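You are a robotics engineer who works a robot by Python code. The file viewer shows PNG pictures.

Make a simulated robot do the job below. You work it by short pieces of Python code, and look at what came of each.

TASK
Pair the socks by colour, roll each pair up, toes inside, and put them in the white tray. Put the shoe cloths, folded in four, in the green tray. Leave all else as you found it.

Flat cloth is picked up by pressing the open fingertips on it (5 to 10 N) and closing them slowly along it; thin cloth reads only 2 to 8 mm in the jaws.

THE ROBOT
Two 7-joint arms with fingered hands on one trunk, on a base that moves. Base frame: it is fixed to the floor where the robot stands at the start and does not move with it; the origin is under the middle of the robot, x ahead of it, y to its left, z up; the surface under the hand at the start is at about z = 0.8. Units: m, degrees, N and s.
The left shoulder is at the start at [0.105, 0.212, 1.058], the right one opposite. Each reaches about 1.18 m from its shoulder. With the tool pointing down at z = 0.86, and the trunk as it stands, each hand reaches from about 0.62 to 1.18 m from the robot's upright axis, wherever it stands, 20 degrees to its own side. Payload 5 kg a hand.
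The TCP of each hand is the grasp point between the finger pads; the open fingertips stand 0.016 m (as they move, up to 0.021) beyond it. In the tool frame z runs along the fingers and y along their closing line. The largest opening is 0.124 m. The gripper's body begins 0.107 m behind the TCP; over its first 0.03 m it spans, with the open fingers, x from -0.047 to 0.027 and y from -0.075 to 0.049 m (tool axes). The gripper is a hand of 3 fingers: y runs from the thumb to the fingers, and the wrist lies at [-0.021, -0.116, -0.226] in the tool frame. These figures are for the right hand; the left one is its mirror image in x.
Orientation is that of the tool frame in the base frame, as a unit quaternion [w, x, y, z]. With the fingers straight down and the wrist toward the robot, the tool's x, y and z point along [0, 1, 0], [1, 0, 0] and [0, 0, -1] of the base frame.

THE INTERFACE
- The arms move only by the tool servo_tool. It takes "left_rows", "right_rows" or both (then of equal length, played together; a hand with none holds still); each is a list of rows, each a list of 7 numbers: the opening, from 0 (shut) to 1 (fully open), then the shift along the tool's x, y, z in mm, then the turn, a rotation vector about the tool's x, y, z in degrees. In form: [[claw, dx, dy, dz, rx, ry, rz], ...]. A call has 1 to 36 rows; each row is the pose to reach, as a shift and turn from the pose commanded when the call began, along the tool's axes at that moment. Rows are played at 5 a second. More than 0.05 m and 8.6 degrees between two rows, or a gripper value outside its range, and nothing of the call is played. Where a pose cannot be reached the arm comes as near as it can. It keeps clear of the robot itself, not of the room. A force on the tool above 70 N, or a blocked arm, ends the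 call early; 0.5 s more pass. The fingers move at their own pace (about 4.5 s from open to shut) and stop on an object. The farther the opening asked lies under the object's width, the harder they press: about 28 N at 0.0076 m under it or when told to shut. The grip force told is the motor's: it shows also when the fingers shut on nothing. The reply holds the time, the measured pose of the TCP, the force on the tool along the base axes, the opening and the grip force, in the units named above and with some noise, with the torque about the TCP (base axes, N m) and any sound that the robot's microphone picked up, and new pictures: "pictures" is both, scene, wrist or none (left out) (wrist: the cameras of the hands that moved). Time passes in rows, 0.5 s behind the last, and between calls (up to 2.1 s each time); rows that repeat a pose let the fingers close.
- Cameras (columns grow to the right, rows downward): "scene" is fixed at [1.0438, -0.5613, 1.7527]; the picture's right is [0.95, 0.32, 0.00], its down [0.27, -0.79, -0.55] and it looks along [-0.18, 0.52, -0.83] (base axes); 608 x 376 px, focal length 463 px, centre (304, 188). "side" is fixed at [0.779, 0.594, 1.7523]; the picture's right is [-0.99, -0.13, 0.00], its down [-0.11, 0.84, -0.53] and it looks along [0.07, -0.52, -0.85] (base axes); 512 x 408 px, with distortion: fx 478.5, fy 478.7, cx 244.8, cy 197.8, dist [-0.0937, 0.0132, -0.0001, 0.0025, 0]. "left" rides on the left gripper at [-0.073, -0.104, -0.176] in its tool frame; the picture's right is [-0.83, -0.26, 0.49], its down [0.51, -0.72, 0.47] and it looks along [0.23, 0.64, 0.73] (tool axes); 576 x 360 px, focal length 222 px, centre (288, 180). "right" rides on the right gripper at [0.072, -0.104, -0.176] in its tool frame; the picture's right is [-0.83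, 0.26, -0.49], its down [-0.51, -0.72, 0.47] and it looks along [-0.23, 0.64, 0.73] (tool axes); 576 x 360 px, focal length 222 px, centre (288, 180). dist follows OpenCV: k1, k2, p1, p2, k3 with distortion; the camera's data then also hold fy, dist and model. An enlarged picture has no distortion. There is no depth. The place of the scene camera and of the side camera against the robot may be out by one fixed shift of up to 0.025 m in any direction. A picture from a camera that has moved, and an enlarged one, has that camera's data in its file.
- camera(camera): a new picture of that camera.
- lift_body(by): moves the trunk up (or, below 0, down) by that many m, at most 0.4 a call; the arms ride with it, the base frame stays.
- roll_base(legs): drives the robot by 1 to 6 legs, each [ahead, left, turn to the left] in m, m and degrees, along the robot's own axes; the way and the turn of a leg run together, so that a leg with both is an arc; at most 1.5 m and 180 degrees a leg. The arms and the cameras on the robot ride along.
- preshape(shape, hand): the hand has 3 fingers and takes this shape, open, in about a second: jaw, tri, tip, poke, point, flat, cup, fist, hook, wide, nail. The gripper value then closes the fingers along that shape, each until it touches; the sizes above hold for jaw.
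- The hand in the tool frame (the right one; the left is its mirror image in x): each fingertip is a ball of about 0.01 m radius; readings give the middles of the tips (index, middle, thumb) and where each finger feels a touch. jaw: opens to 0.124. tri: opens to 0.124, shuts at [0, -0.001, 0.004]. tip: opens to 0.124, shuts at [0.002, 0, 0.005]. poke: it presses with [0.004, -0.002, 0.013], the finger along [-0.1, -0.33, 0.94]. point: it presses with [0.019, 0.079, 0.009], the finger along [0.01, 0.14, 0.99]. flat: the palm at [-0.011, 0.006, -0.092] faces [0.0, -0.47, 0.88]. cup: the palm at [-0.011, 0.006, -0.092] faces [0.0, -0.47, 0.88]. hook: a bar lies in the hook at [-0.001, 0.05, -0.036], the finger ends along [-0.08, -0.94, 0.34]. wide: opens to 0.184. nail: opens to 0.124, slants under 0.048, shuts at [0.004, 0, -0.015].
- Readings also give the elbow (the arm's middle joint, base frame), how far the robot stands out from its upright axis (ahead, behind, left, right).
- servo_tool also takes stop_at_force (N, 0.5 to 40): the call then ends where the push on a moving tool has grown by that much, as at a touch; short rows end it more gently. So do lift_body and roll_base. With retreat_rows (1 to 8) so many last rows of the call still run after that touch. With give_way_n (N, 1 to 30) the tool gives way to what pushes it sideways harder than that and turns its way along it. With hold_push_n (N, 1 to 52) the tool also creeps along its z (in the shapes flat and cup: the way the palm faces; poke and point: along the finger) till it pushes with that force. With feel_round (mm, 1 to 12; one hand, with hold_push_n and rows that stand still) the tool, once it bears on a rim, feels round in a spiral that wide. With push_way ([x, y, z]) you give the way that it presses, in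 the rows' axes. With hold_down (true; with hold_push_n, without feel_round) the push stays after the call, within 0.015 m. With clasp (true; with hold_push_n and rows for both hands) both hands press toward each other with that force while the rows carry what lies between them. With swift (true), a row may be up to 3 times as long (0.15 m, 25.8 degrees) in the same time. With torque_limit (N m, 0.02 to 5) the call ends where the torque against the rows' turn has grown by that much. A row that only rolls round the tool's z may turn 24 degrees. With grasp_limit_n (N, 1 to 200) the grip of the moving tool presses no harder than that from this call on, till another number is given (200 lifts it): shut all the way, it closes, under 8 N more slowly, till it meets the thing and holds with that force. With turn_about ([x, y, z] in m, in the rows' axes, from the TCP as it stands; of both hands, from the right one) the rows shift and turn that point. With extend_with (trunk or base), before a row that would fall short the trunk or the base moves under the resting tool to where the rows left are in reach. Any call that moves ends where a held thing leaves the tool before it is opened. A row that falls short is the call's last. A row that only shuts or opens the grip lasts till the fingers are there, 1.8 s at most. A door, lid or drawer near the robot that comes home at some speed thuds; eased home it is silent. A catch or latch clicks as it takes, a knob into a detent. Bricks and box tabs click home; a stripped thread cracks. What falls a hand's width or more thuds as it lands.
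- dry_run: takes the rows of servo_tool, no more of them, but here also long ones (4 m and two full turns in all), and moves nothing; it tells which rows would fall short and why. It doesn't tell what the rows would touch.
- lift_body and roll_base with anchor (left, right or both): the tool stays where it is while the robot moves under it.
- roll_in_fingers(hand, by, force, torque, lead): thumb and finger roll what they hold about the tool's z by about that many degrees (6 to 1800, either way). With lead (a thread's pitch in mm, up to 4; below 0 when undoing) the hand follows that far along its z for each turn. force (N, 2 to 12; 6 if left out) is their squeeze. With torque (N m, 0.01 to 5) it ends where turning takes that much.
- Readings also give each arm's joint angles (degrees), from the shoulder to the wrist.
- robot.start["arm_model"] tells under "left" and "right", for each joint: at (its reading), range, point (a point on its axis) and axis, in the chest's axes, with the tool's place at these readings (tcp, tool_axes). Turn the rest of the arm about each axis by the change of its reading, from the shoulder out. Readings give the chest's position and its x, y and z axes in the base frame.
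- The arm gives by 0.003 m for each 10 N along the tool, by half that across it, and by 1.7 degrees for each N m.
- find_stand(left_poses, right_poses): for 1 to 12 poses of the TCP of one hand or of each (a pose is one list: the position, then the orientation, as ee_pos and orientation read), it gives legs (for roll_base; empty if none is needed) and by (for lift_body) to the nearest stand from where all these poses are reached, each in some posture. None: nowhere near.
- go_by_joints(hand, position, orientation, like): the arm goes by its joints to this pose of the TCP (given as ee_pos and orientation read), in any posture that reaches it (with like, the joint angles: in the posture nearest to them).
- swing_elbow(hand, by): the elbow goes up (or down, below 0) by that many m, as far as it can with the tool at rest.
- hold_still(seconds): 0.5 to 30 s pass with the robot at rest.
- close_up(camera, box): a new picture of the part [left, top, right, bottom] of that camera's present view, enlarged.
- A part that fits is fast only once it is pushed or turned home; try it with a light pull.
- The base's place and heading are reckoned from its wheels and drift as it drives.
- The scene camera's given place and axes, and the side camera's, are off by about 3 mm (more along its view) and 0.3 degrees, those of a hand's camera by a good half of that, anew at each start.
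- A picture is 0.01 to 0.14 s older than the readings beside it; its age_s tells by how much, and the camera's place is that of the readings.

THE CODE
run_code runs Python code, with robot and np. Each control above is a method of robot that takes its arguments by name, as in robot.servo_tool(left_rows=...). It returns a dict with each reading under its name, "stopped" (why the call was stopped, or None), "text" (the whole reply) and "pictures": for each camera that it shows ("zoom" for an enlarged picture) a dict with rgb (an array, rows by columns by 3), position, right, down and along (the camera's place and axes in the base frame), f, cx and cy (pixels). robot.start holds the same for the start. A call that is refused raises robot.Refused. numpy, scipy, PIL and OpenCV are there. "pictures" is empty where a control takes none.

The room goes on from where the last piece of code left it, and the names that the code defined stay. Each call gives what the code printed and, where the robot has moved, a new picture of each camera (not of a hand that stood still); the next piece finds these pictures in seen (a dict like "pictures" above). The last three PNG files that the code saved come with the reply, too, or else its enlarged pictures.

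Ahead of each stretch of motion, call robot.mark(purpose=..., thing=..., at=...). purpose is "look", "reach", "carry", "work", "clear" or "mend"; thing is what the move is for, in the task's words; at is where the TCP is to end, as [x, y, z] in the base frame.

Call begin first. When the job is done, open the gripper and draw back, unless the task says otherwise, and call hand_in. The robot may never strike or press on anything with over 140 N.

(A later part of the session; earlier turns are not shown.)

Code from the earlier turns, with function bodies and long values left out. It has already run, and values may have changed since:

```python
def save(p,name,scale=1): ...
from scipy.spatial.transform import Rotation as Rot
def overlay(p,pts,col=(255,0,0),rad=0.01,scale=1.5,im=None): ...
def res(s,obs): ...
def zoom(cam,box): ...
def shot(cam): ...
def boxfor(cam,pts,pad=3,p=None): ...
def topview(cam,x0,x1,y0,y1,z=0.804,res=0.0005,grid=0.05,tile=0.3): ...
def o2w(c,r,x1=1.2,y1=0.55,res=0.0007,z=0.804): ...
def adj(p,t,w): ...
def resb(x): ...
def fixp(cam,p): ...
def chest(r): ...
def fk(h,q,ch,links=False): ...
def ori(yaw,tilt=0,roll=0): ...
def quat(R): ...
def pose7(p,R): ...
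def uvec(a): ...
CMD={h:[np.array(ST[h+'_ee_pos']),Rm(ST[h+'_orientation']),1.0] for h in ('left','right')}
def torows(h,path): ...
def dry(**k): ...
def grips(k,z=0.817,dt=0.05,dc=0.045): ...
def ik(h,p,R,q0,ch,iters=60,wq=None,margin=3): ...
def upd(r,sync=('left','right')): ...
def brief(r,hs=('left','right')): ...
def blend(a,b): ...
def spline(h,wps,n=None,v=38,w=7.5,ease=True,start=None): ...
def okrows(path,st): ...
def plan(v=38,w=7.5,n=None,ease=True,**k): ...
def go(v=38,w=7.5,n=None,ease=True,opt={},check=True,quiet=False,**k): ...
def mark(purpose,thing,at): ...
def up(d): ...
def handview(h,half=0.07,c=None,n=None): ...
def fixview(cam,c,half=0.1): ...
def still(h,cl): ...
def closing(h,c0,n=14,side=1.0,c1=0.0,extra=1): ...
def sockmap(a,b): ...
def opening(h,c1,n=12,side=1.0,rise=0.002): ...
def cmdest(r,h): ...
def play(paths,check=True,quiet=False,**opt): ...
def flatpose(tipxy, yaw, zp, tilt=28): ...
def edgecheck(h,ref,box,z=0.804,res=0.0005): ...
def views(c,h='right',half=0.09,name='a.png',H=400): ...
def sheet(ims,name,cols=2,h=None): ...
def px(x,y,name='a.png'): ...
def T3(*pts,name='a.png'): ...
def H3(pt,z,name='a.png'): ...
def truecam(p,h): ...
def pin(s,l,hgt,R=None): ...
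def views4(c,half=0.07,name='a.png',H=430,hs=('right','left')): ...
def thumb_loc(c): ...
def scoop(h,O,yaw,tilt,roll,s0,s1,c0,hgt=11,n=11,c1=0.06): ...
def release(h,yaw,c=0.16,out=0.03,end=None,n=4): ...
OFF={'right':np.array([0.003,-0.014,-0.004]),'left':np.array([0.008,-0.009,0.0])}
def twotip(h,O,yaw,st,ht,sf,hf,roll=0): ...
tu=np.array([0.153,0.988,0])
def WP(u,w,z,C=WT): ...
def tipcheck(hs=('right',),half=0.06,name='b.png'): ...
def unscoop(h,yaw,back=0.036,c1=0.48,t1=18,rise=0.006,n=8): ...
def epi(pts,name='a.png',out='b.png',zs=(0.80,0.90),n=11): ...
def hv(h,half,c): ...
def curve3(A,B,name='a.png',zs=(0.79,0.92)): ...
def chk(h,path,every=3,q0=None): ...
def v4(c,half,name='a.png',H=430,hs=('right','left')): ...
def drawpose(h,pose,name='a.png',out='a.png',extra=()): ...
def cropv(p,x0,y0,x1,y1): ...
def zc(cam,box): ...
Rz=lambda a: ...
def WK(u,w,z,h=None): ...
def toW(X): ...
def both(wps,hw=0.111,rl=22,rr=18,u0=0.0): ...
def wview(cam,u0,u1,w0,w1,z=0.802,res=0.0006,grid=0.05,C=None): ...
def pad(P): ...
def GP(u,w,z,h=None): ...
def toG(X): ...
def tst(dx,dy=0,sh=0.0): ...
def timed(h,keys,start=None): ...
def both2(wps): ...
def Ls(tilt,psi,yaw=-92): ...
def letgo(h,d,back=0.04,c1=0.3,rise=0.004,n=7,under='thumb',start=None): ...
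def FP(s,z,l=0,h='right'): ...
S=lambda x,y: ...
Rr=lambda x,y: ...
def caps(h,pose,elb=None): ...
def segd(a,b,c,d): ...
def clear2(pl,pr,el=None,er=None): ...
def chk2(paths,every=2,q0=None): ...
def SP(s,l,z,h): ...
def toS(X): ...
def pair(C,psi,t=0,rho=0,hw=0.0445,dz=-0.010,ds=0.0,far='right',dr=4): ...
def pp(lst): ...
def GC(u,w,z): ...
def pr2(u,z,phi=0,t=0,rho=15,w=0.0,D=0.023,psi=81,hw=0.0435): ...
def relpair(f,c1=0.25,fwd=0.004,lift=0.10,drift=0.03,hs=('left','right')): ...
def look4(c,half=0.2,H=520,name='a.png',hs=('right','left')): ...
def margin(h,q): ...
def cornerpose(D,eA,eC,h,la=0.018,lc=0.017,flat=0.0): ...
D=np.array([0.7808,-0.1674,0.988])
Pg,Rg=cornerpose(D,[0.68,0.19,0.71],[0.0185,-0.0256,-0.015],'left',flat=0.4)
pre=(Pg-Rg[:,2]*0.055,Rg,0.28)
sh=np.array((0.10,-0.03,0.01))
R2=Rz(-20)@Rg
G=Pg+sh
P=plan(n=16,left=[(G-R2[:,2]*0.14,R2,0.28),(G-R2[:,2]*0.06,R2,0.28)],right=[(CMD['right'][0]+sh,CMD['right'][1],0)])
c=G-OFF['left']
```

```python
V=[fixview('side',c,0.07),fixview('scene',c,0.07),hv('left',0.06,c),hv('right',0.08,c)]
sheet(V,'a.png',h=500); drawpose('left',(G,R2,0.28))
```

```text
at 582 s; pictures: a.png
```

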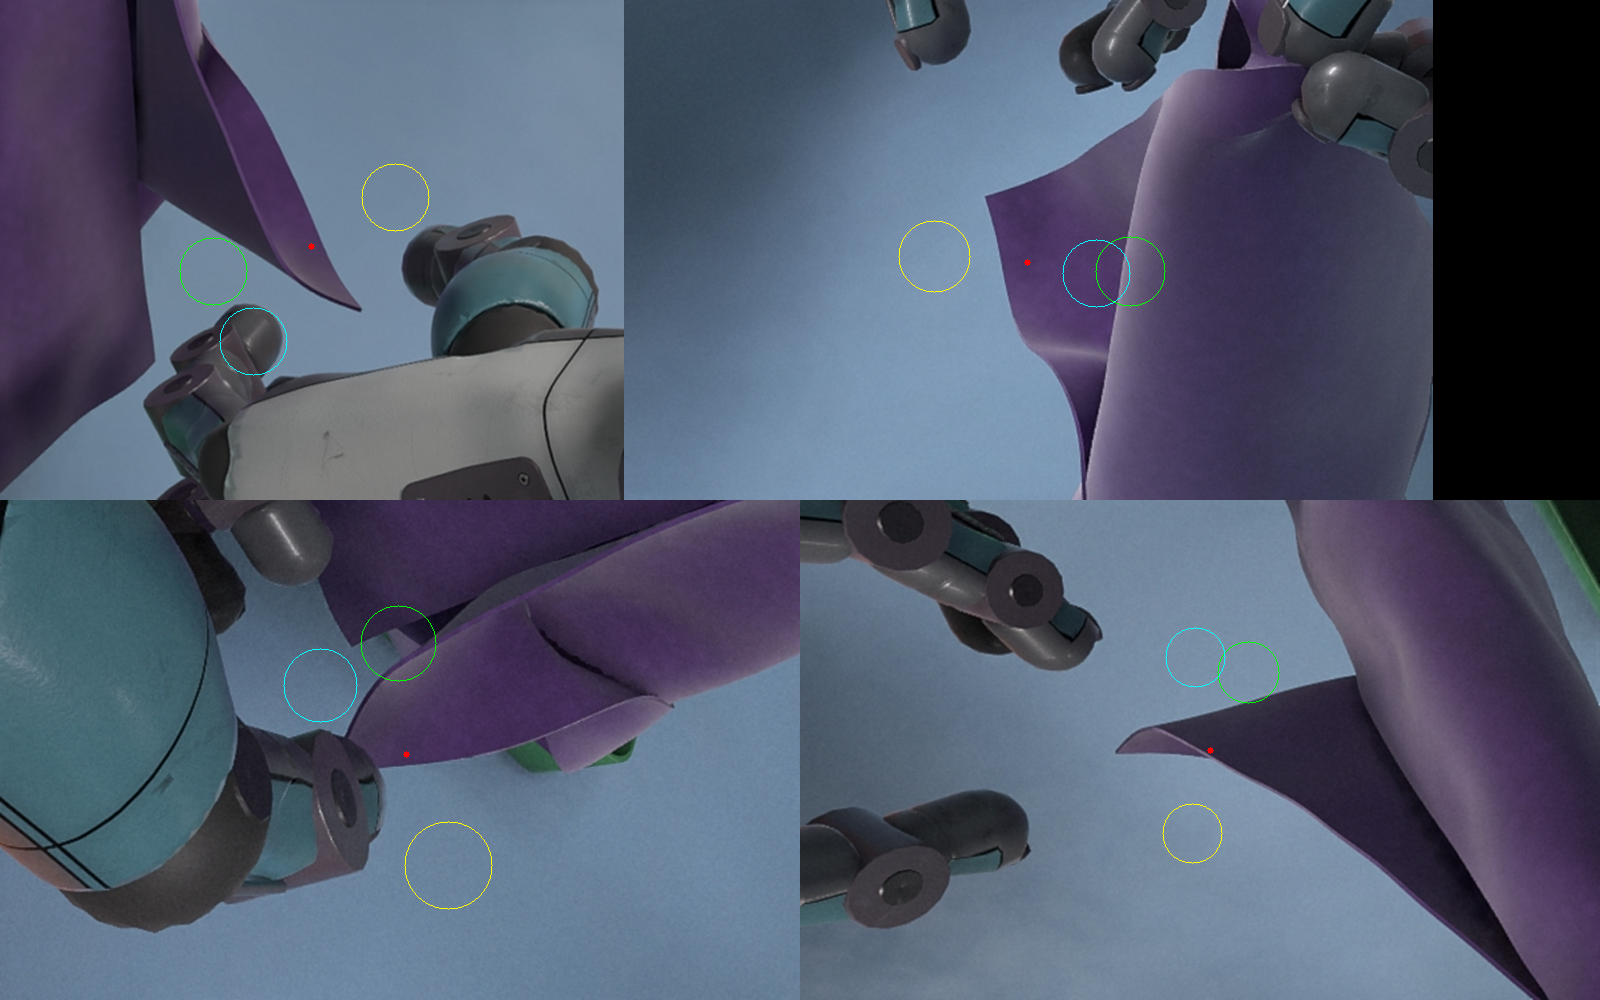

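```python
G2=G+np.array([0.68,0.19,0.71])*0.003
P=timed('left',[(5,G2,R2,0.27),(11,G2,R2,0.0),(12,G2,R2,0.0)])
r=play({'left':P},check=False)
V=[fixview('side',c,0.07),fixview('scene',c,0.07),hv('left',0.06,c),hv('right',0.08,c)]
sheet(V,'a.png',h=400); print(np.linalg.norm((CMD['left'][0]-OFF['left'])-(CMD['right'][0]-OFF['right'])))
```

```text
t 587.1 stopped: None
  left [0.901, -0.1938, 1.0081] w 0.0009 gf 27.6 F [0.0, -1.1, -1.0] q [105.9, 44.8, -81.6, 128.8, 35.0, -61.7, 153.8] elb [0.65, 0.3921, 1.1009]
   left_mean force: [-0.05, -1.16, -1.12] | right_mean force: [-0.11, 0.07, -0.51] | left joints allow a turn about the tool's z of: [360.0, -70.0]
0.21734463416426897
at 588 s; pictures: scene, left, side, a.png
```

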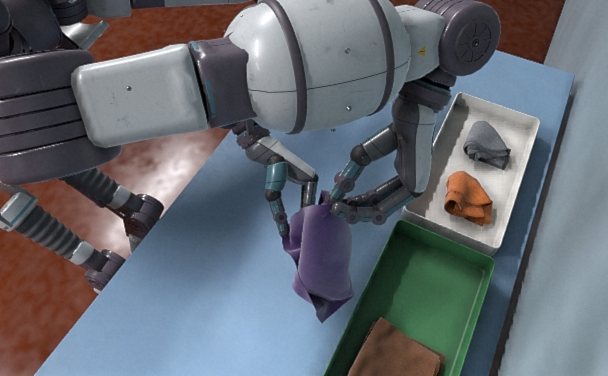

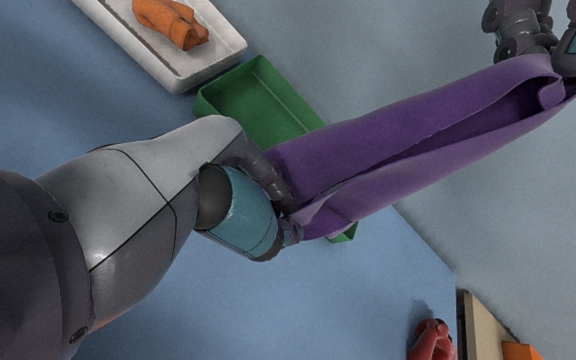

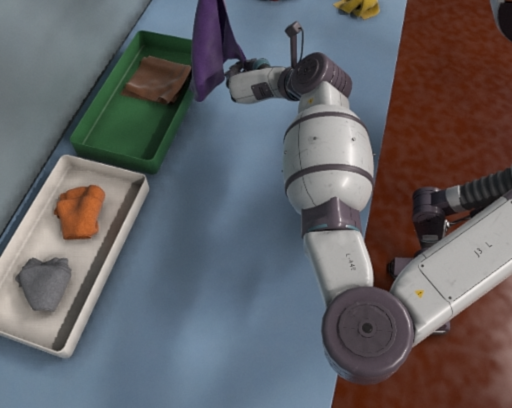

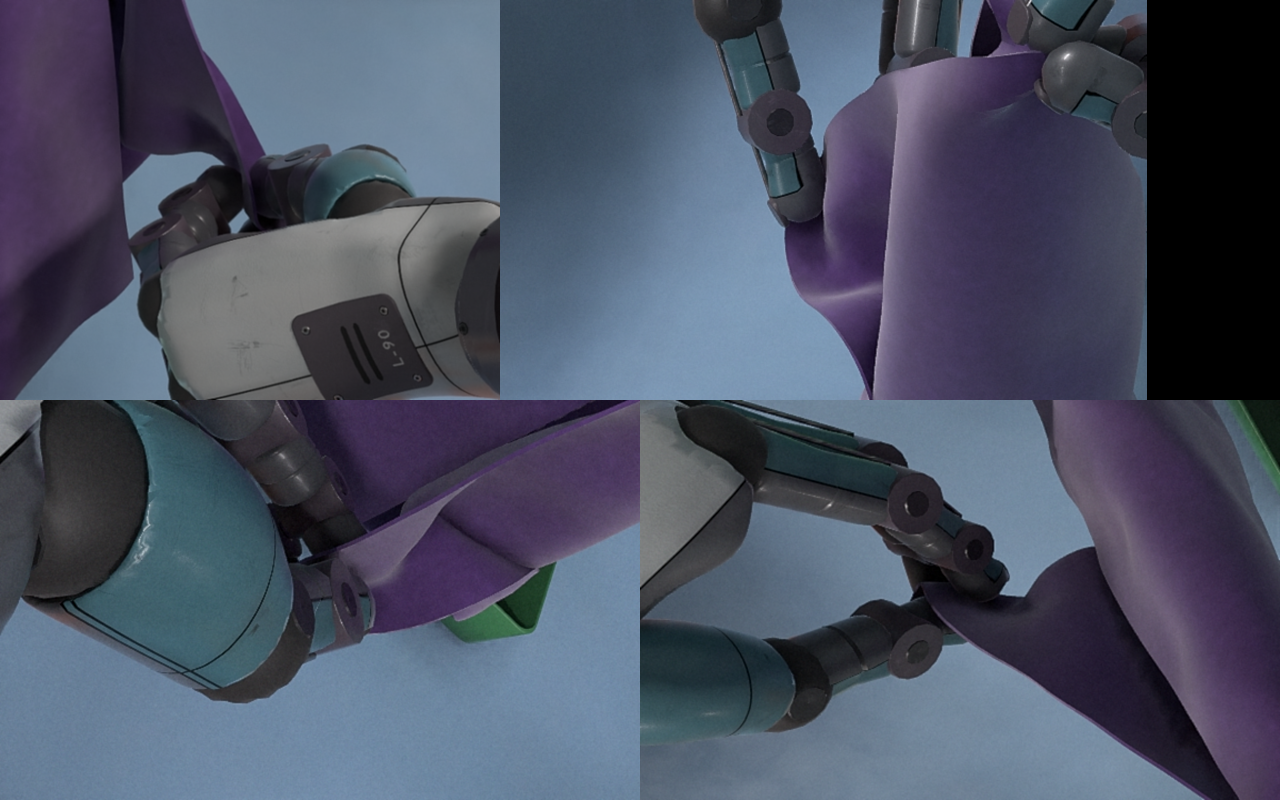

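```python
from scipy.spatial.transform import Slerp
def spread(Cend,dist,RL,RR,n=18,dirn=None,dmid=None):
    pl=CMD['left'][0]-OFF['left']; pr=CMD['right'][0]-OFF['right']; d0=np.linalg.norm(pl-pr); e0=(pl-pr)/d0; C0=(pl+pr)/2; e1=tu if dirn is None else dirn/np.linalg.norm(dirn)
    ax=np.cross(e0,e1); ang=np.arctan2(np.linalg.norm(ax),e0@e1); ax/=np.linalg.norm(ax)
    sl=Slerp([0,1],Rot.from_matrix(np.array([CMD['left'][1],RL]))); sr=Slerp([0,1],Rot.from_matrix(np.array([CMD['right'][1],RR])))
    a=min(0.3,2.5/n); vm=1/(1-a); s=np.arange(1,n+1)/n; s=np.where(s<a,vm*s*s/(2*a),np.where(s>1-a,1-vm*(1-s)**2/(2*a),vm*(s-a/2)))
    out={'left':[],'right':[]}
    for k in s:
        e=Rot.from_rotvec(ax*ang*k).apply(e0); C=C0+(np.array(Cend)-C0)*k; d=d0+(dist-d0)*k**2
        out['left'].append((C+e*d/2+OFF['left'],sl(k).as_matrix(),0)); out['right'].append((C-e*d/2+OFF['right'],sr(k).as_matrix(),0))
    return out
u0=0.03
for RRp in [(-65,-20,-25),(-55,-25,-30)]:
    P=spread(WK(u0,-0.05,1.115),0.225,ori(-9,5,0),ori(*RRp),n=18)
    q=chk2(P,every=3); print(dry(**P).split('\n')[0])
```

```text
0 (np.float64(0.166), 3, 2) {'left': (0, 0, 129), 'right': (0, 0, 57)}
3 (np.float64(0.169), 8, 1) {'left': (0, 0, 130), 'right': (0, 0, 63)}
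6 (np.float64(0.167), 8, 1) {'left': (0, 0, 130), 'right': (0, 0, 71)}
9 (np.float64(0.155), 6, 8) {'left': (0, 0, 130), 'right': (0, 0, 79)}
12 (np.float64(0.124), 3, 8) {'left': (0, 0, 129), 'right': (0, 0, 88)}
15 (np.float64(0.092), 3, 8) {'left': (0, 0, 129), 'right': (0, 0, 95)}
17 (np.float64(0.083), 3, 8) {'left': (0, 0, 128), 'right': (0, 0, 97)}
{'left': array([138.,  65., -89., 129.,  71., -75.,  59.]), 'right': array([ 167.,   13., -131.,   98.,  131.,  -92.,  111.])}
every row is in reach
0 (np.float64(0.166), 3, 2) {'left': (0, 0, 129), 'right': (0, 0, 57)}
3 (np.float64(0.169), 3, 2) {'left': (0, 0, 130), 'right': (0, 0, 63)}
6 (np.float64(0.167), 8, 1) {'left': (0, 0, 130), 'right': (0, 0, 70)}
9 (np.float64(0.146), 6, 8) {'left': (0, 0, 130), 'right': (0, 0, 78)}
12 (np.float64(0.11), 6, 8) {'left': (0, 0, 129), 'right': (0, 0, 86)}
15 (np.float64(0.074), 3, 8) {'left': (0, 0, 129), 'right': (0, 0, 93)}
17 (np.float64(0.065), 3, 8) {'left': (0, 0, 128), 'right': (0, 0, 95)}
{'left': array([138.,  65., -89., 129.,  71., -75.,  59.]), 'right': array([ 166.,   12., -131.,   95.,  131.,  -93.,   96.])}
every row is in reach
at 589 s; pictures: scene, side
```

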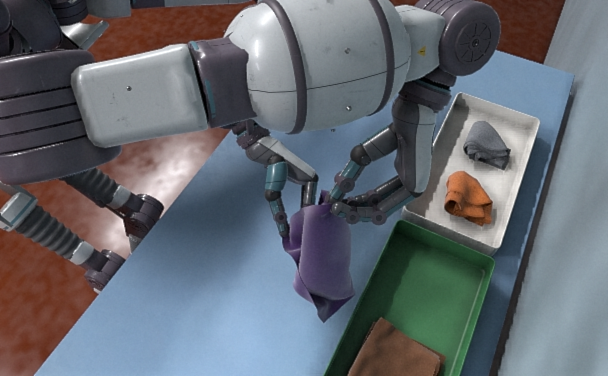

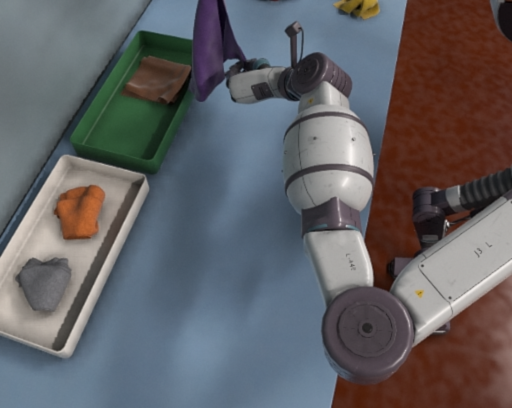

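```python
P=spread(WK(u0,-0.05,1.115),0.225,ori(-9,5,0),ori(-65,-25,-22),n=18)
mark('carry','purple shoe cloth',P['left'][-1][0])
r=play(P)
c=WK(u0,-0.05,1.0)
V=look4(c,0.2,H=500)
```

```text
t 592.8 stopped: None
  left [0.8643, 0.074, 1.1176] w 0.0 gf 28.0 F [-0.7, -1.7, -0.1] q [137.7, 64.8, -88.9, 129.0, 71.0, -74.9, 58.6] elb [0.5222, 0.498, 1.26]
  right [0.8322, -0.1578, 1.1118] w 0.0006 gf 28.1 F [0.1, 1.1, -0.3] q [157.6, 22.3, -117.5, 99.1, 123.4, -97.5, 117.6] elb [0.6699, -0.4951, 1.4499]
   left joints allow a turn about the tool's z of: [220.0, -110.0] | right joints allow a turn about the tool's z of: [70.0, -230.0]
at 594 s; pictures: scene, right, left, side, a.png
```

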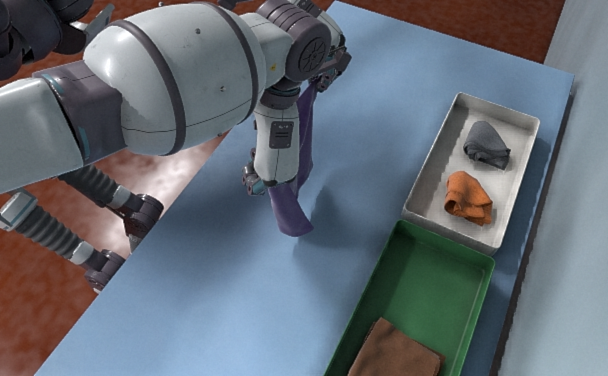

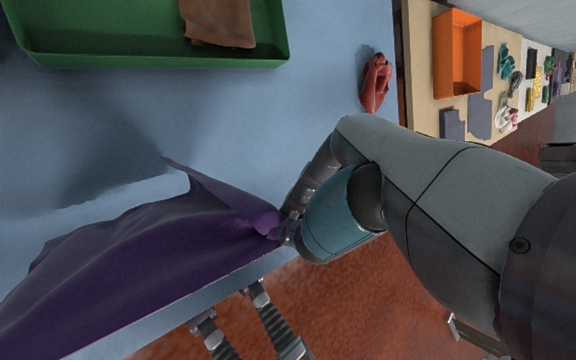

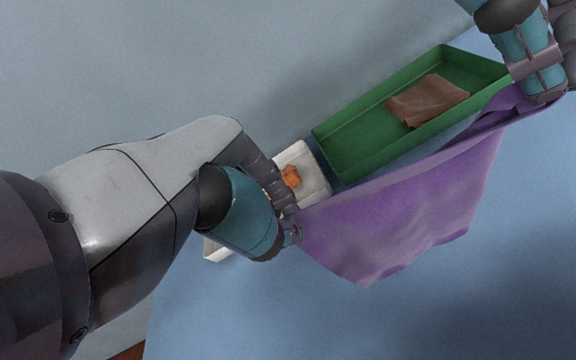

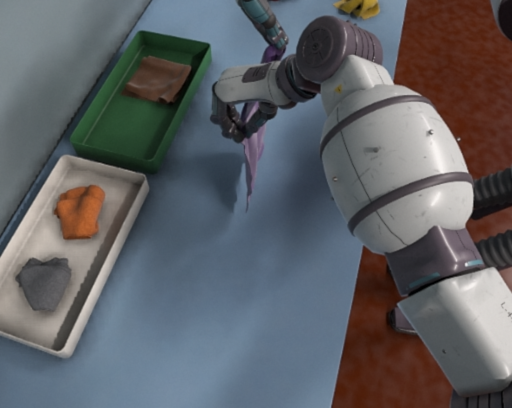

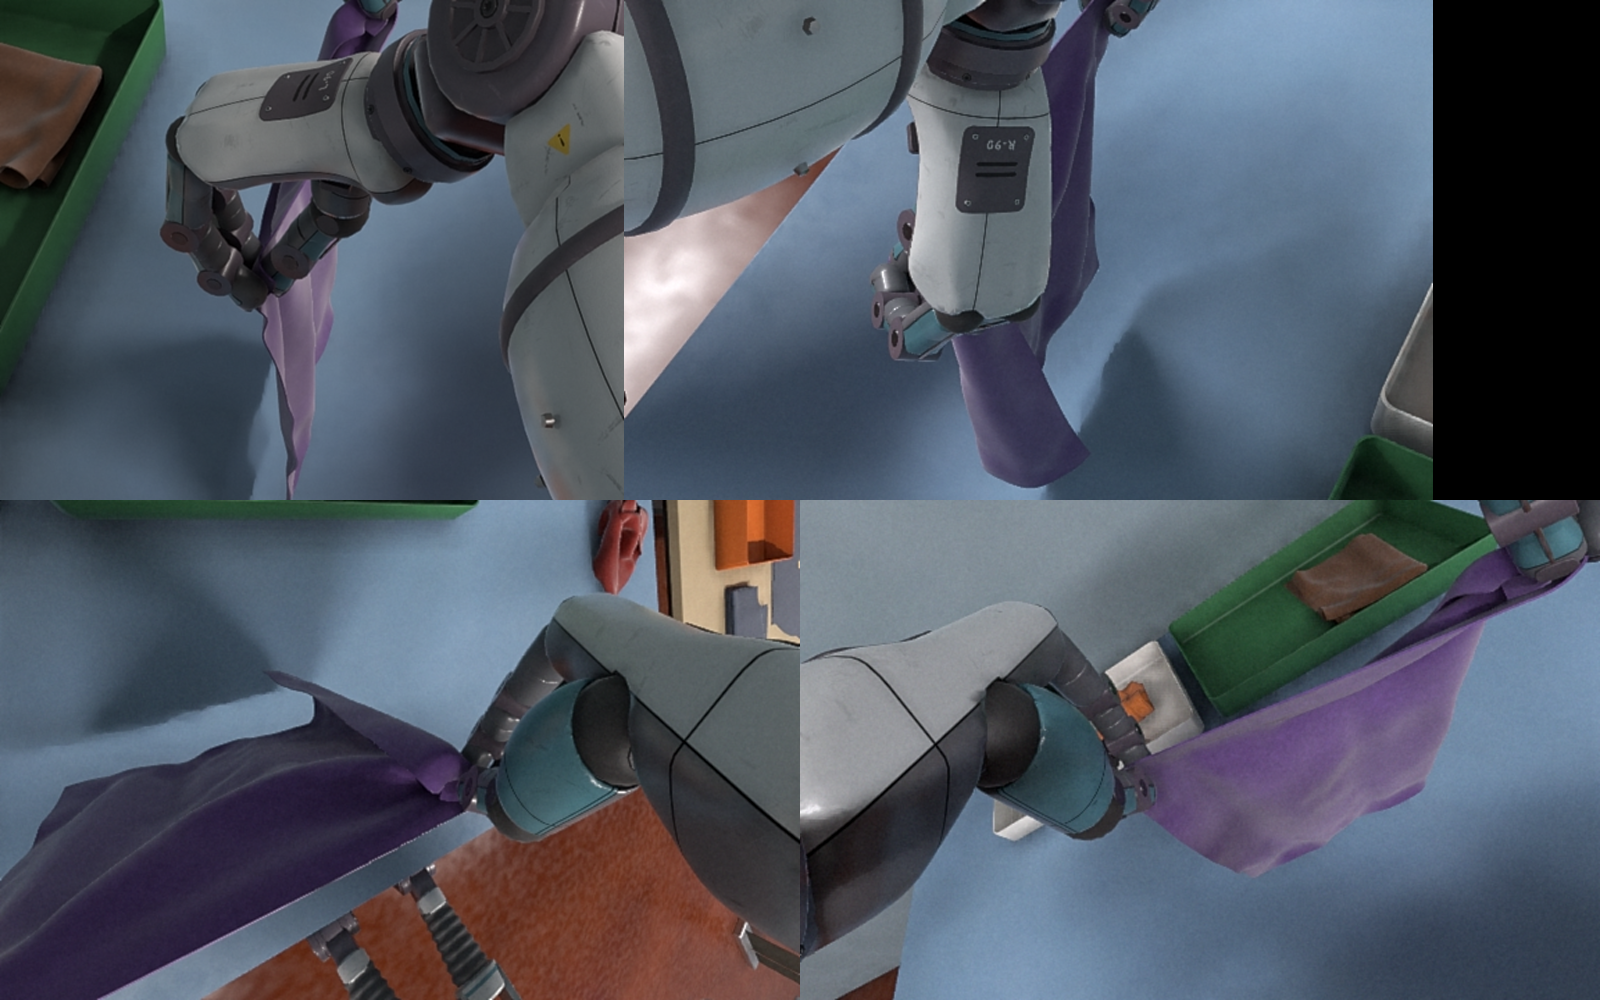

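```python
c=WK(u0,-0.05,0.92)
V=look4(c,0.19,H=500)
c2=CMD['right'][0]-OFF['right']
sheet([hv('left',0.05,c2),hv('right',0.06,c2),fixview('side',c2,0.05)],'b.png',h=420)
```

```text
at 595 s; pictures: a.png, b.png
```

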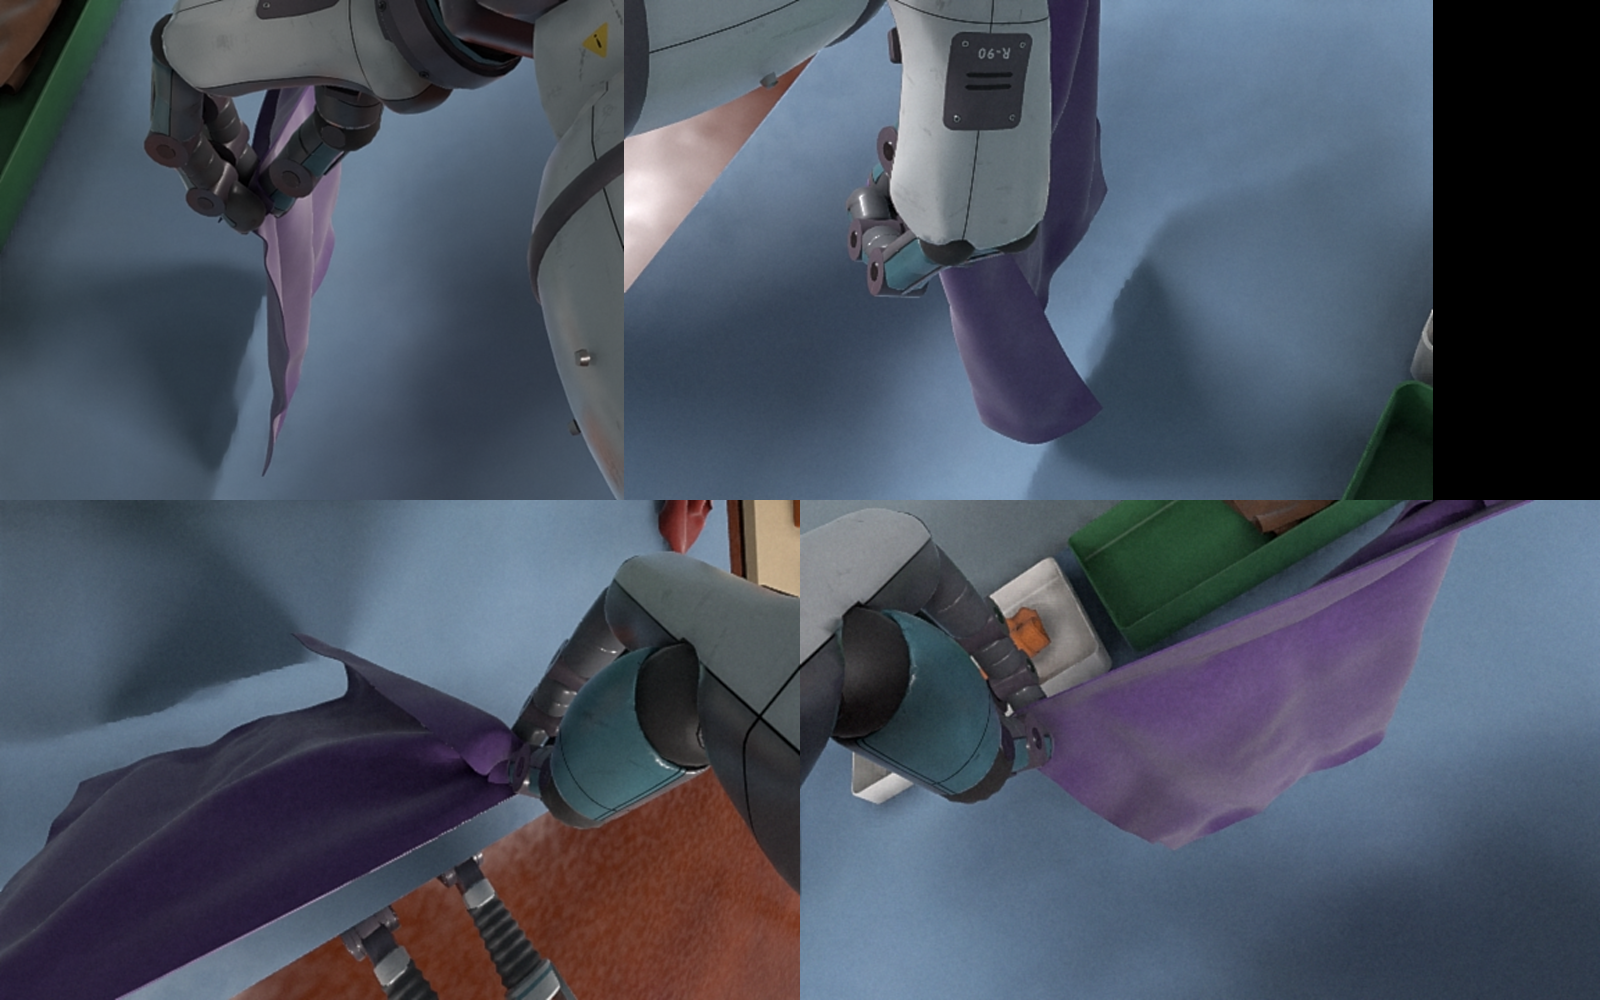

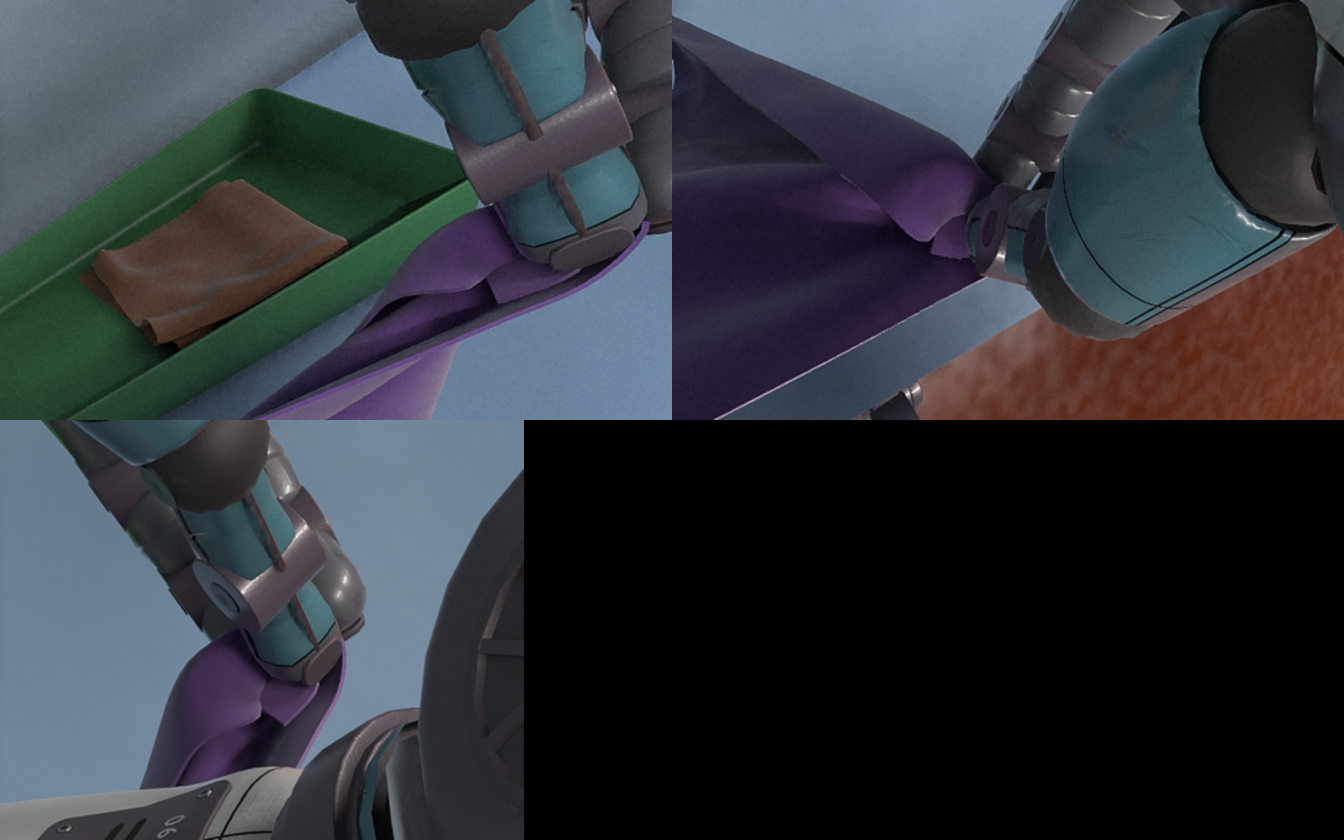

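```python
for nm,pts in (('B',[(1102,407),(292,634)]),('C',[(264,476),(80,783),(1175,849)]),('fold',[(1383,741),(348,693)]),('fold2',[(1383,741),(985,425)])):
    X,e=T3(*pts); print(nm,toW(X),e)
print(toW(CMD['left'][0]-OFF['left']),toW(CMD['right'][0]-OFF['right']))
X=curve3([(1085,425),(1060,438),(1030,443),(1000,437),(982,420)],[(292,634),(320,655),(345,663),(348,693),(310,707),(260,718)],zs=(0.8,0.92)); print([toW(x) for x in X])
```

```text
B [-17.8  27.5  64.4] [0.0017 0.0017]
C [146.3 -50.4  41.5] [0.0037 0.0009 0.0037]
fold [-48.3 -38.3  47.5] [0.0028 0.0028]
fold2 [-49.2 -37.3  39.4] [0.0023 0.0023]
[142.3 -49.9 314.6] [-82.4 -49.8 314.8]
(1085, 425) [([0.91, -0.115, 0.847], 0.5)]
(1060, 438) [([0.896, -0.123, 0.836], 0.1)]
(1030, 443) [([0.882, -0.138, 0.846], 0.1)]
(1000, 437) [([0.862, -0.137, 0.841], 0.3)]
(982, 420) [([0.838, -0.11, 0.802], 4.1), ([0.838, -0.111, 0.804], 3.9), ([0.84, -0.113, 0.809], 3.6)]
[array([-25.9,  18.4,  47.5]), array([-35.9,   6. ,  36.5]), array([-52.2,  -6.2,  46.5]), array([-54.5, -26.1,  41. ]), array([-31.5, -53.9,   2. ])]
at 595 s; pictures: none, as the robot has not moved
```

```python
RL_=ori(-9,5,0); RR_=CMD['right'][1].copy()
def duo(wps,hw=0.112): return dict(left=[(WK(u+hw,w,0.8+z,'left'),ori(-9,t,0),0) for u,w,z,t,Rr_ in wps],right=[(WK(u-hw,w,0.8+z,'right'),Rr_,0) for u,w,z,t,Rr_ in wps])
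wps=[(0.036,-0.05,0.272,5,RR_),(0.075,-0.047,0.25,5,RR_),(0.135,-0.025,0.235,5,RR_)]
P=plan(v=16,**duo(wps)); q=chk2(P,every=4)
mark('work','purple shoe cloth',P['left'][-1][0])
r=play(P)
c=WK(0.1,-0.04,0.88)
V=look4(c,0.19,H=500)
```

```text
0 (np.float64(0.103), 3, 8) {'left': (0, 0, 129), 'right': (0, 0, 99)}
4 (np.float64(0.102), 3, 8) {'left': (0, 0, 130), 'right': (0, 0, 99)}
8 (np.float64(0.102), 3, 8) {'left': (0, 0, 126), 'right': (0, 0, 92)}
11 (np.float64(0.102), 3, 8) {'left': (0, 0, 123), 'right': (0, 0, 87)}
{'left': array([131.,  74., -93., 123.,  67., -63.,  47.]), 'right': array([ 149.,   10., -118.,   88.,  122.,  -93.,  119.])}
t 598.2 stopped: None
  left [0.9052, 0.1743, 1.0379] w 0.0 gf 27.8 F [-0.5, -1.6, 0.0] q [130.5, 73.5, -92.6, 123.1, 66.8, -63.3, 46.8] elb [0.4642, 0.529, 1.217]
  right [0.8721, -0.0579, 1.0321] w 0.0006 gf 27.7 F [0.2, 0.9, 0.0] q [146.8, 10.9, -114.7, 87.8, 119.3, -95.8, 120.5] elb [0.7299, -0.401, 1.386]
   left joints allow a turn about the tool's z of: [210.0, -110.0] | right joints allow a turn about the tool's z of: [60.0, -230.0]
at 599 s; pictures: scene, right, left, side, a.png
```

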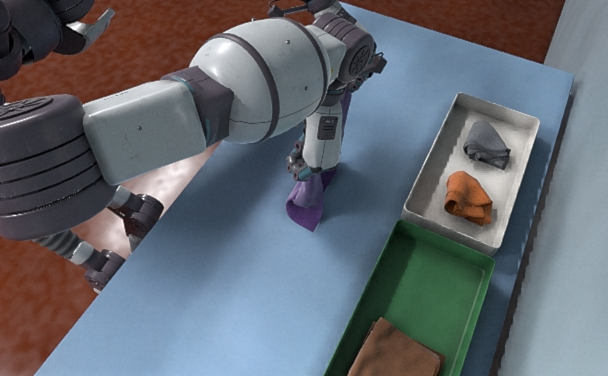

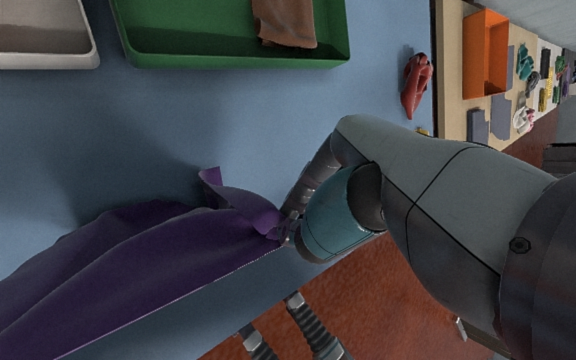

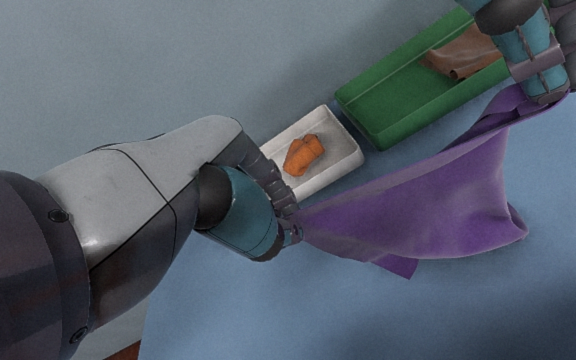

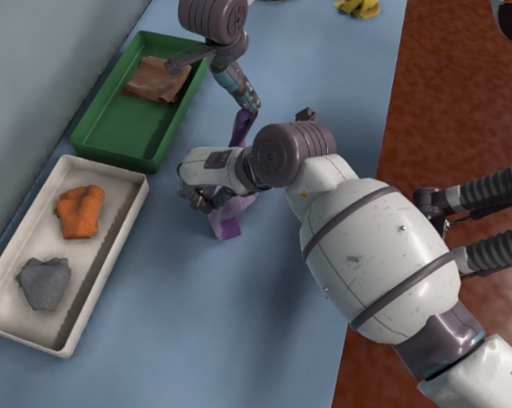

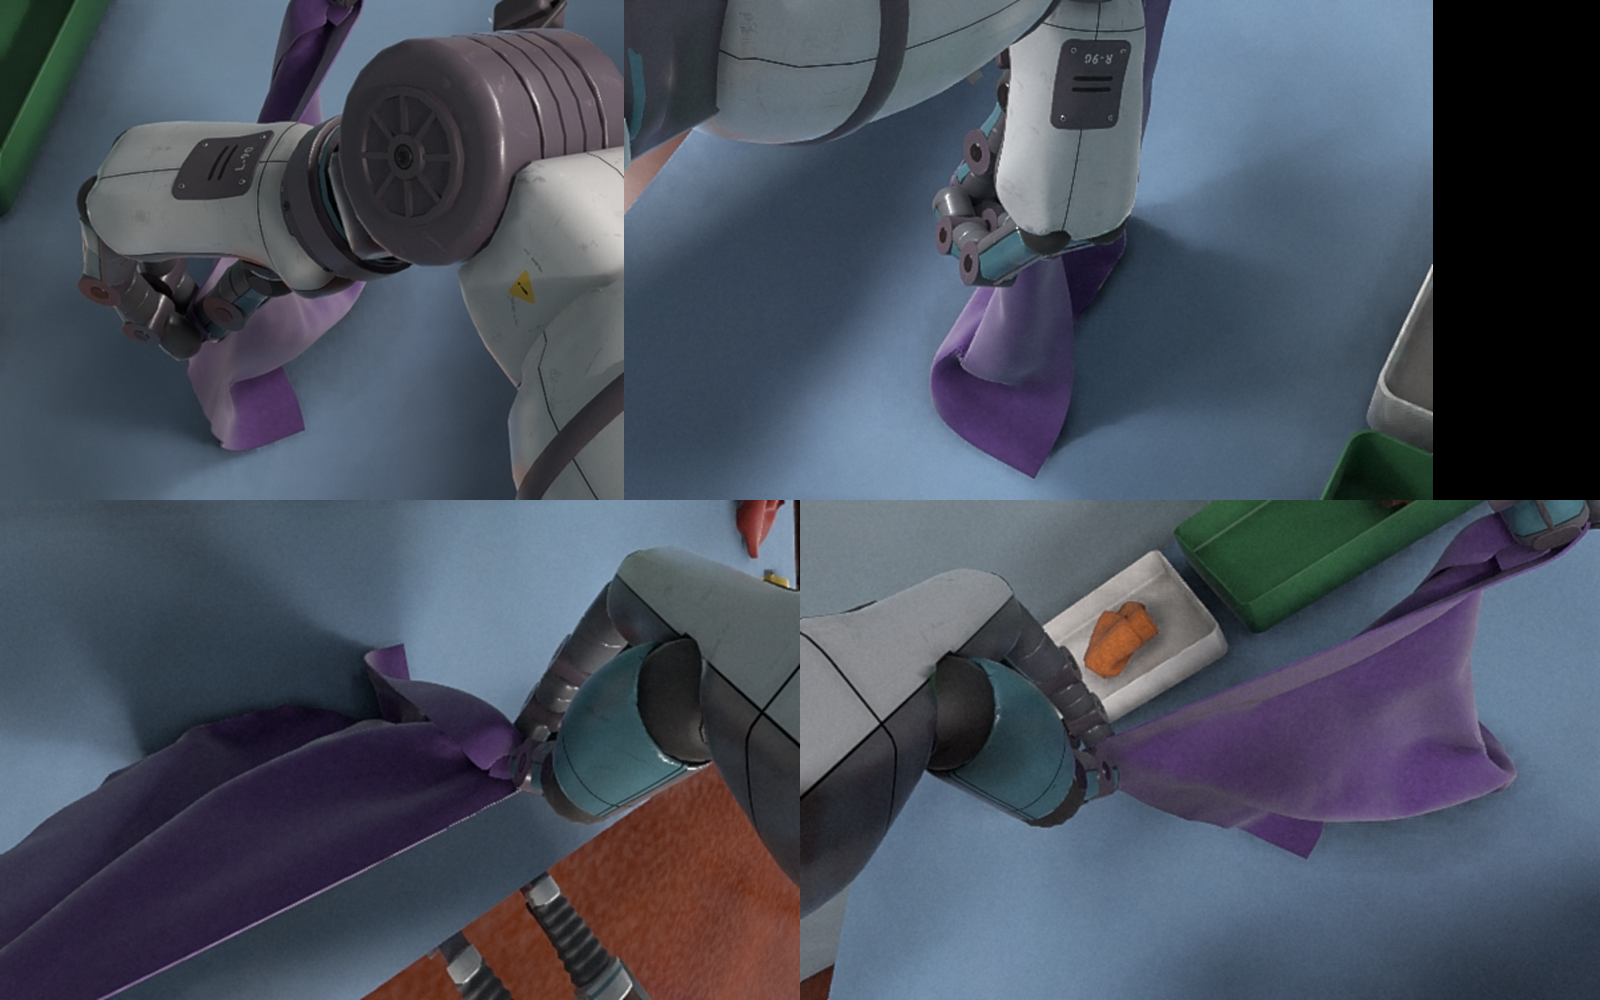

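```python
wps=[(0.145,0.03,0.225,8,RR_),(0.148,0.10,0.185,10,RR_),(0.148,0.165,0.145,12,RR_)]
P=plan(v=18,**duo(wps)); q=chk2(P,every=4)
r=play(P)
c=WK(0.13,0.03,0.84)
V=look4(c,0.19,H=500)
save(np.hstack([wview(cm,-0.1,0.34,-0.14,0.2,res=0.0007) for cm in ('scene','side')]),'b.png')
```

```text
0 (np.float64(0.103), 3, 8) {'left': (0, 0, 122), 'right': (0, 0, 87)}
4 (np.float64(0.104), 3, 8) {'left': (0, 0, 115), 'right': (0, 0, 75)}
8 (np.float64(0.106), 3, 8) {'left': (0, 0, 106), 'right': (0, 0, 62)}
12 (np.float64(0.108), 3, 8) {'left': (0, 0, 98), 'right': (0, 0, 46)}
13 (np.float64(0.108), 3, 8) {'left': (0, 0, 98), 'right': (0, 0, 46)}
{'left': array([121.,  57., -96.,  98.,  55., -46.,  47.]), 'right': array([ 132.,   -2., -120.,   46.,  112.,  -98.,   95.])}
t 601.8 stopped: None
  left [1.095, 0.1562, 0.9481] w 0.0 gf 27.7 F [0.0, -0.5, 0.2] q [120.6, 57.3, -95.3, 98.2, 55.4, -45.7, 47.3] elb [0.585, 0.4639, 1.186]
  right [1.0632, -0.0738, 0.9427] w 0.0006 gf 28.1 F [0.0, 0.0, -0.1] q [131.7, -1.6, -119.0, 45.5, 110.8, -98.7, 94.8] elb [0.768, -0.298, 1.264]
   left joints allow a turn about the tool's z of: [190.0, -140.0] | right joints allow a turn about the tool's z of: [20.0, -150.0]
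at 602 s; pictures: scene, right, left, side, a.png, b.png
```

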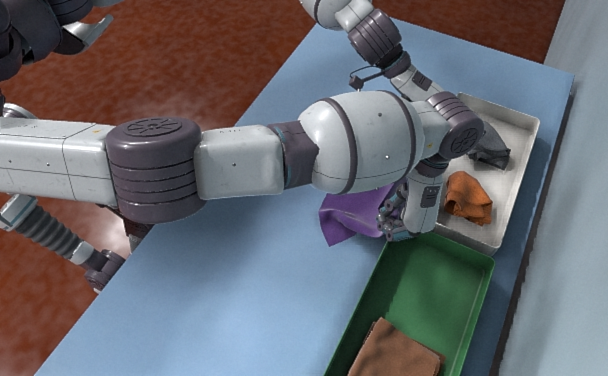

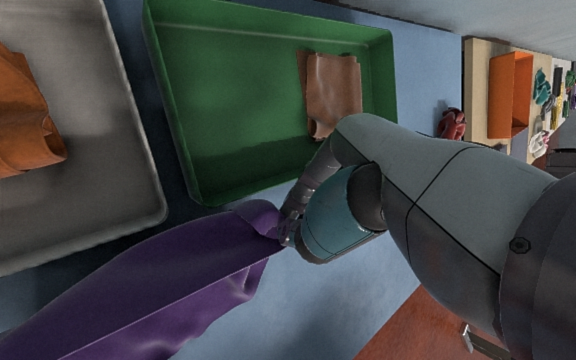

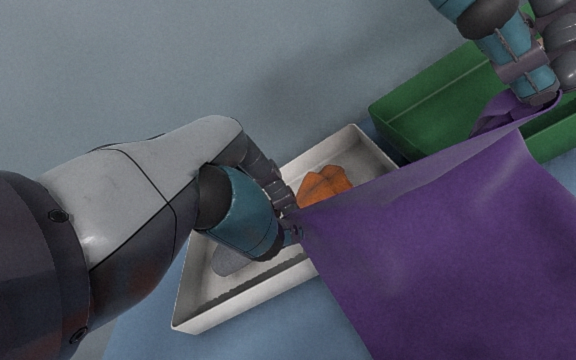

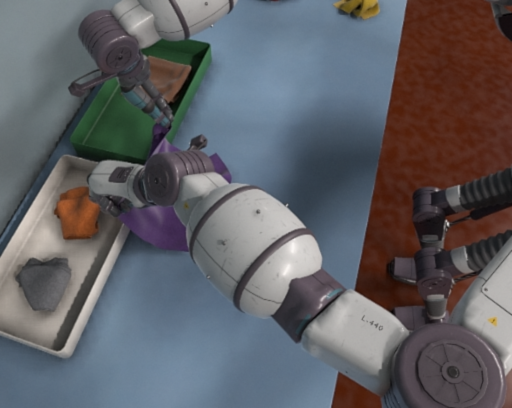

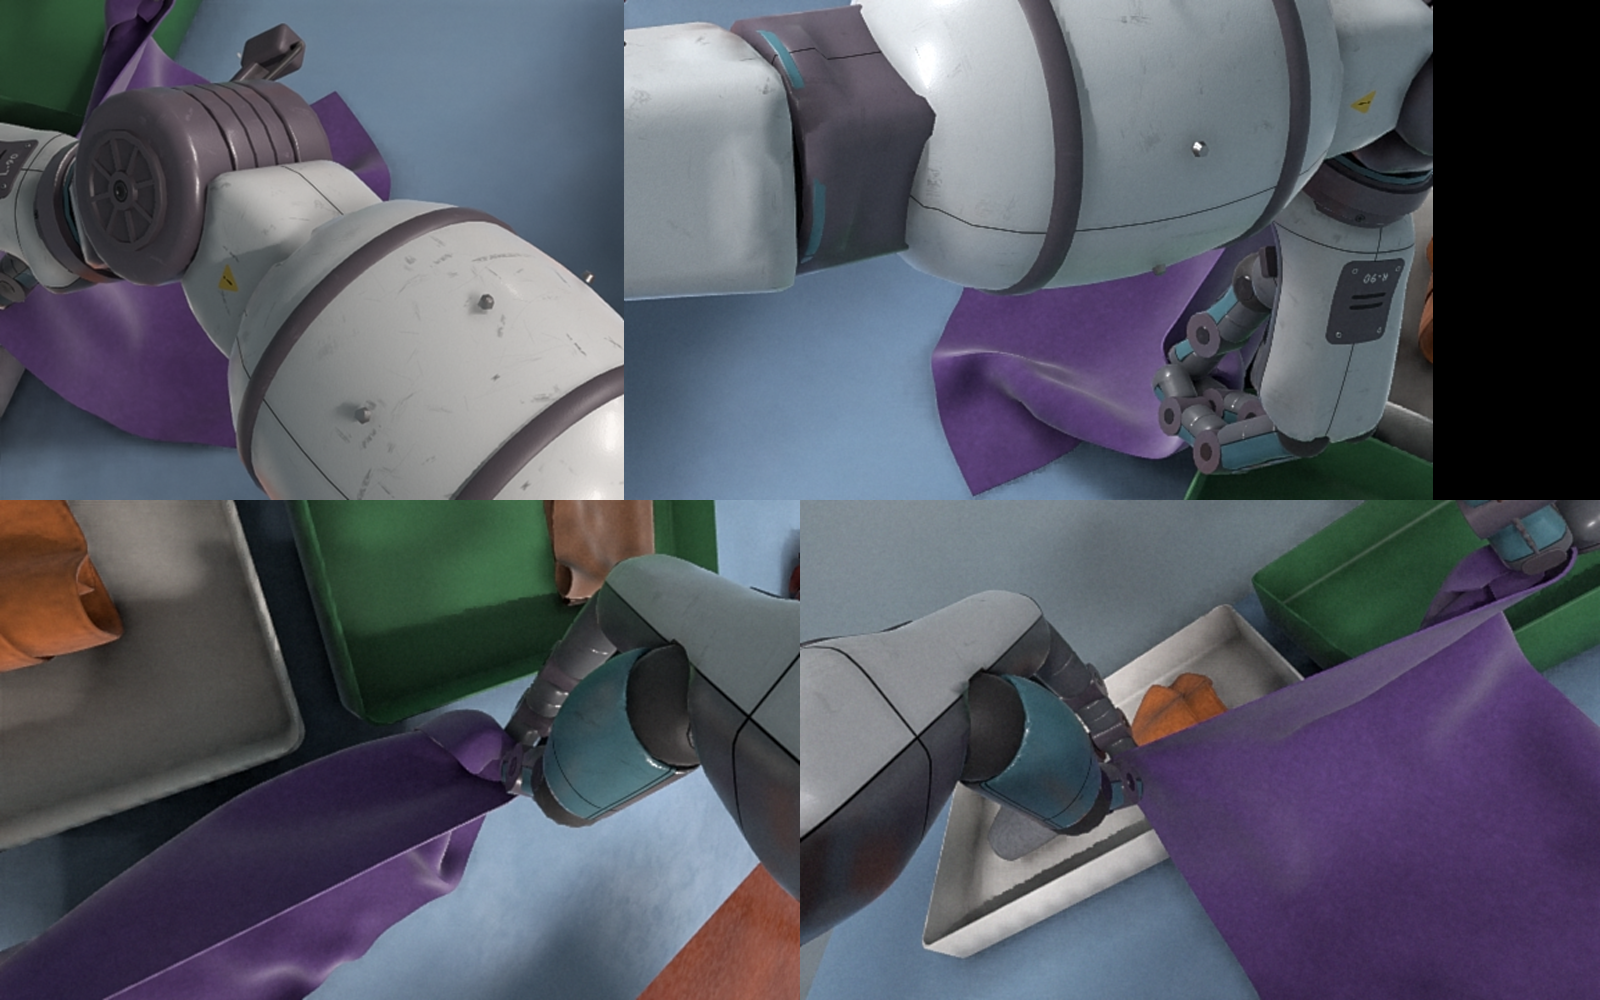

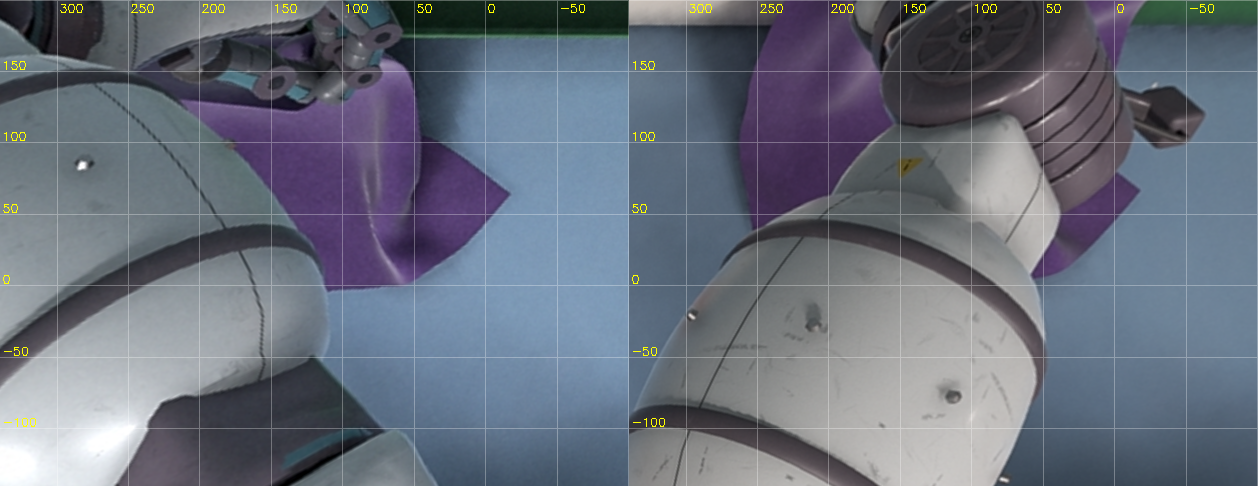

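```python
wps=[(0.148,0.145,0.09,12,RR_),(0.148,0.115,0.042,12,RR_)]
P=plan(v=24,**duo(wps,hw=0.108))
# let go and rise, turning toward the next pinches
def opn(h,st,c1=0.25,n=4):
    p,R,_=st; return [(p+up(0.002*k),R,c1*k/n) for k in range(1,n+1)]
for h in P: P[h]=P[h]+opn(h,P[h][-1])
eL=(WK(0.25,0.0,0.92,'left'),ori(-9,5,0),0.3); eR=(WK(0.0,0.07,0.92,'right'),ori(40,3,0),0.3)
n=16
P['left']+=spline('left',[(P['left'][-1][0]+up(0.05),P['left'][-1][1],0.3),eL],n=n,start=P['left'][-1])
P['right']+=spline('right',[(P['right'][-1][0]+up(0.055)-tu*0.01,ori(-45,-20,-16),0.3),eR],n=n,start=P['right'][-1])
print(len(P['left']),okrows(P['right'],CMD['right'])); q=chk2(P,every=4); print(dry(**P).split('\n')[0])
```

```text
27 True
0 (np.float64(0.107), 3, 8) {'left': (0, 0, 98), 'right': (0, 0, 46)}
4 (np.float64(0.102), 3, 8) {'left': (0, 0, 102), 'right': (0, 0, 54)}
8 (np.float64(0.102), 3, 8) {'left': (0, 0, 103), 'right': (0, 0, 57)}
12 (np.float64(0.096), 3, 8) {'left': (0, 0, 104), 'right': (0, 0, 62)}
16 (np.float64(0.085), 7, 8) {'left': (0, 0, 105), 'right': (0, 0, 81)}
20 (np.float64(0.086), 8, 8) {'left': (0, 0, 109), 'right': (0, 0, 96)}
24 (np.float64(0.161), 8, 8) {'left': (0, 0, 117), 'right': (0, 0, 106)}
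26 (np.float64(0.164), 3, 3) {'left': (0, 0, 119), 'right': (0, 0, 107)}
{'left': array([120.,  71., -97., 120.,  55., -54.,  52.]), 'right': array([ 140.,   31., -122.,  107.,   66.,  -34.,   53.])}
every row is in reach
at 602 s; pictures: scene, side
```

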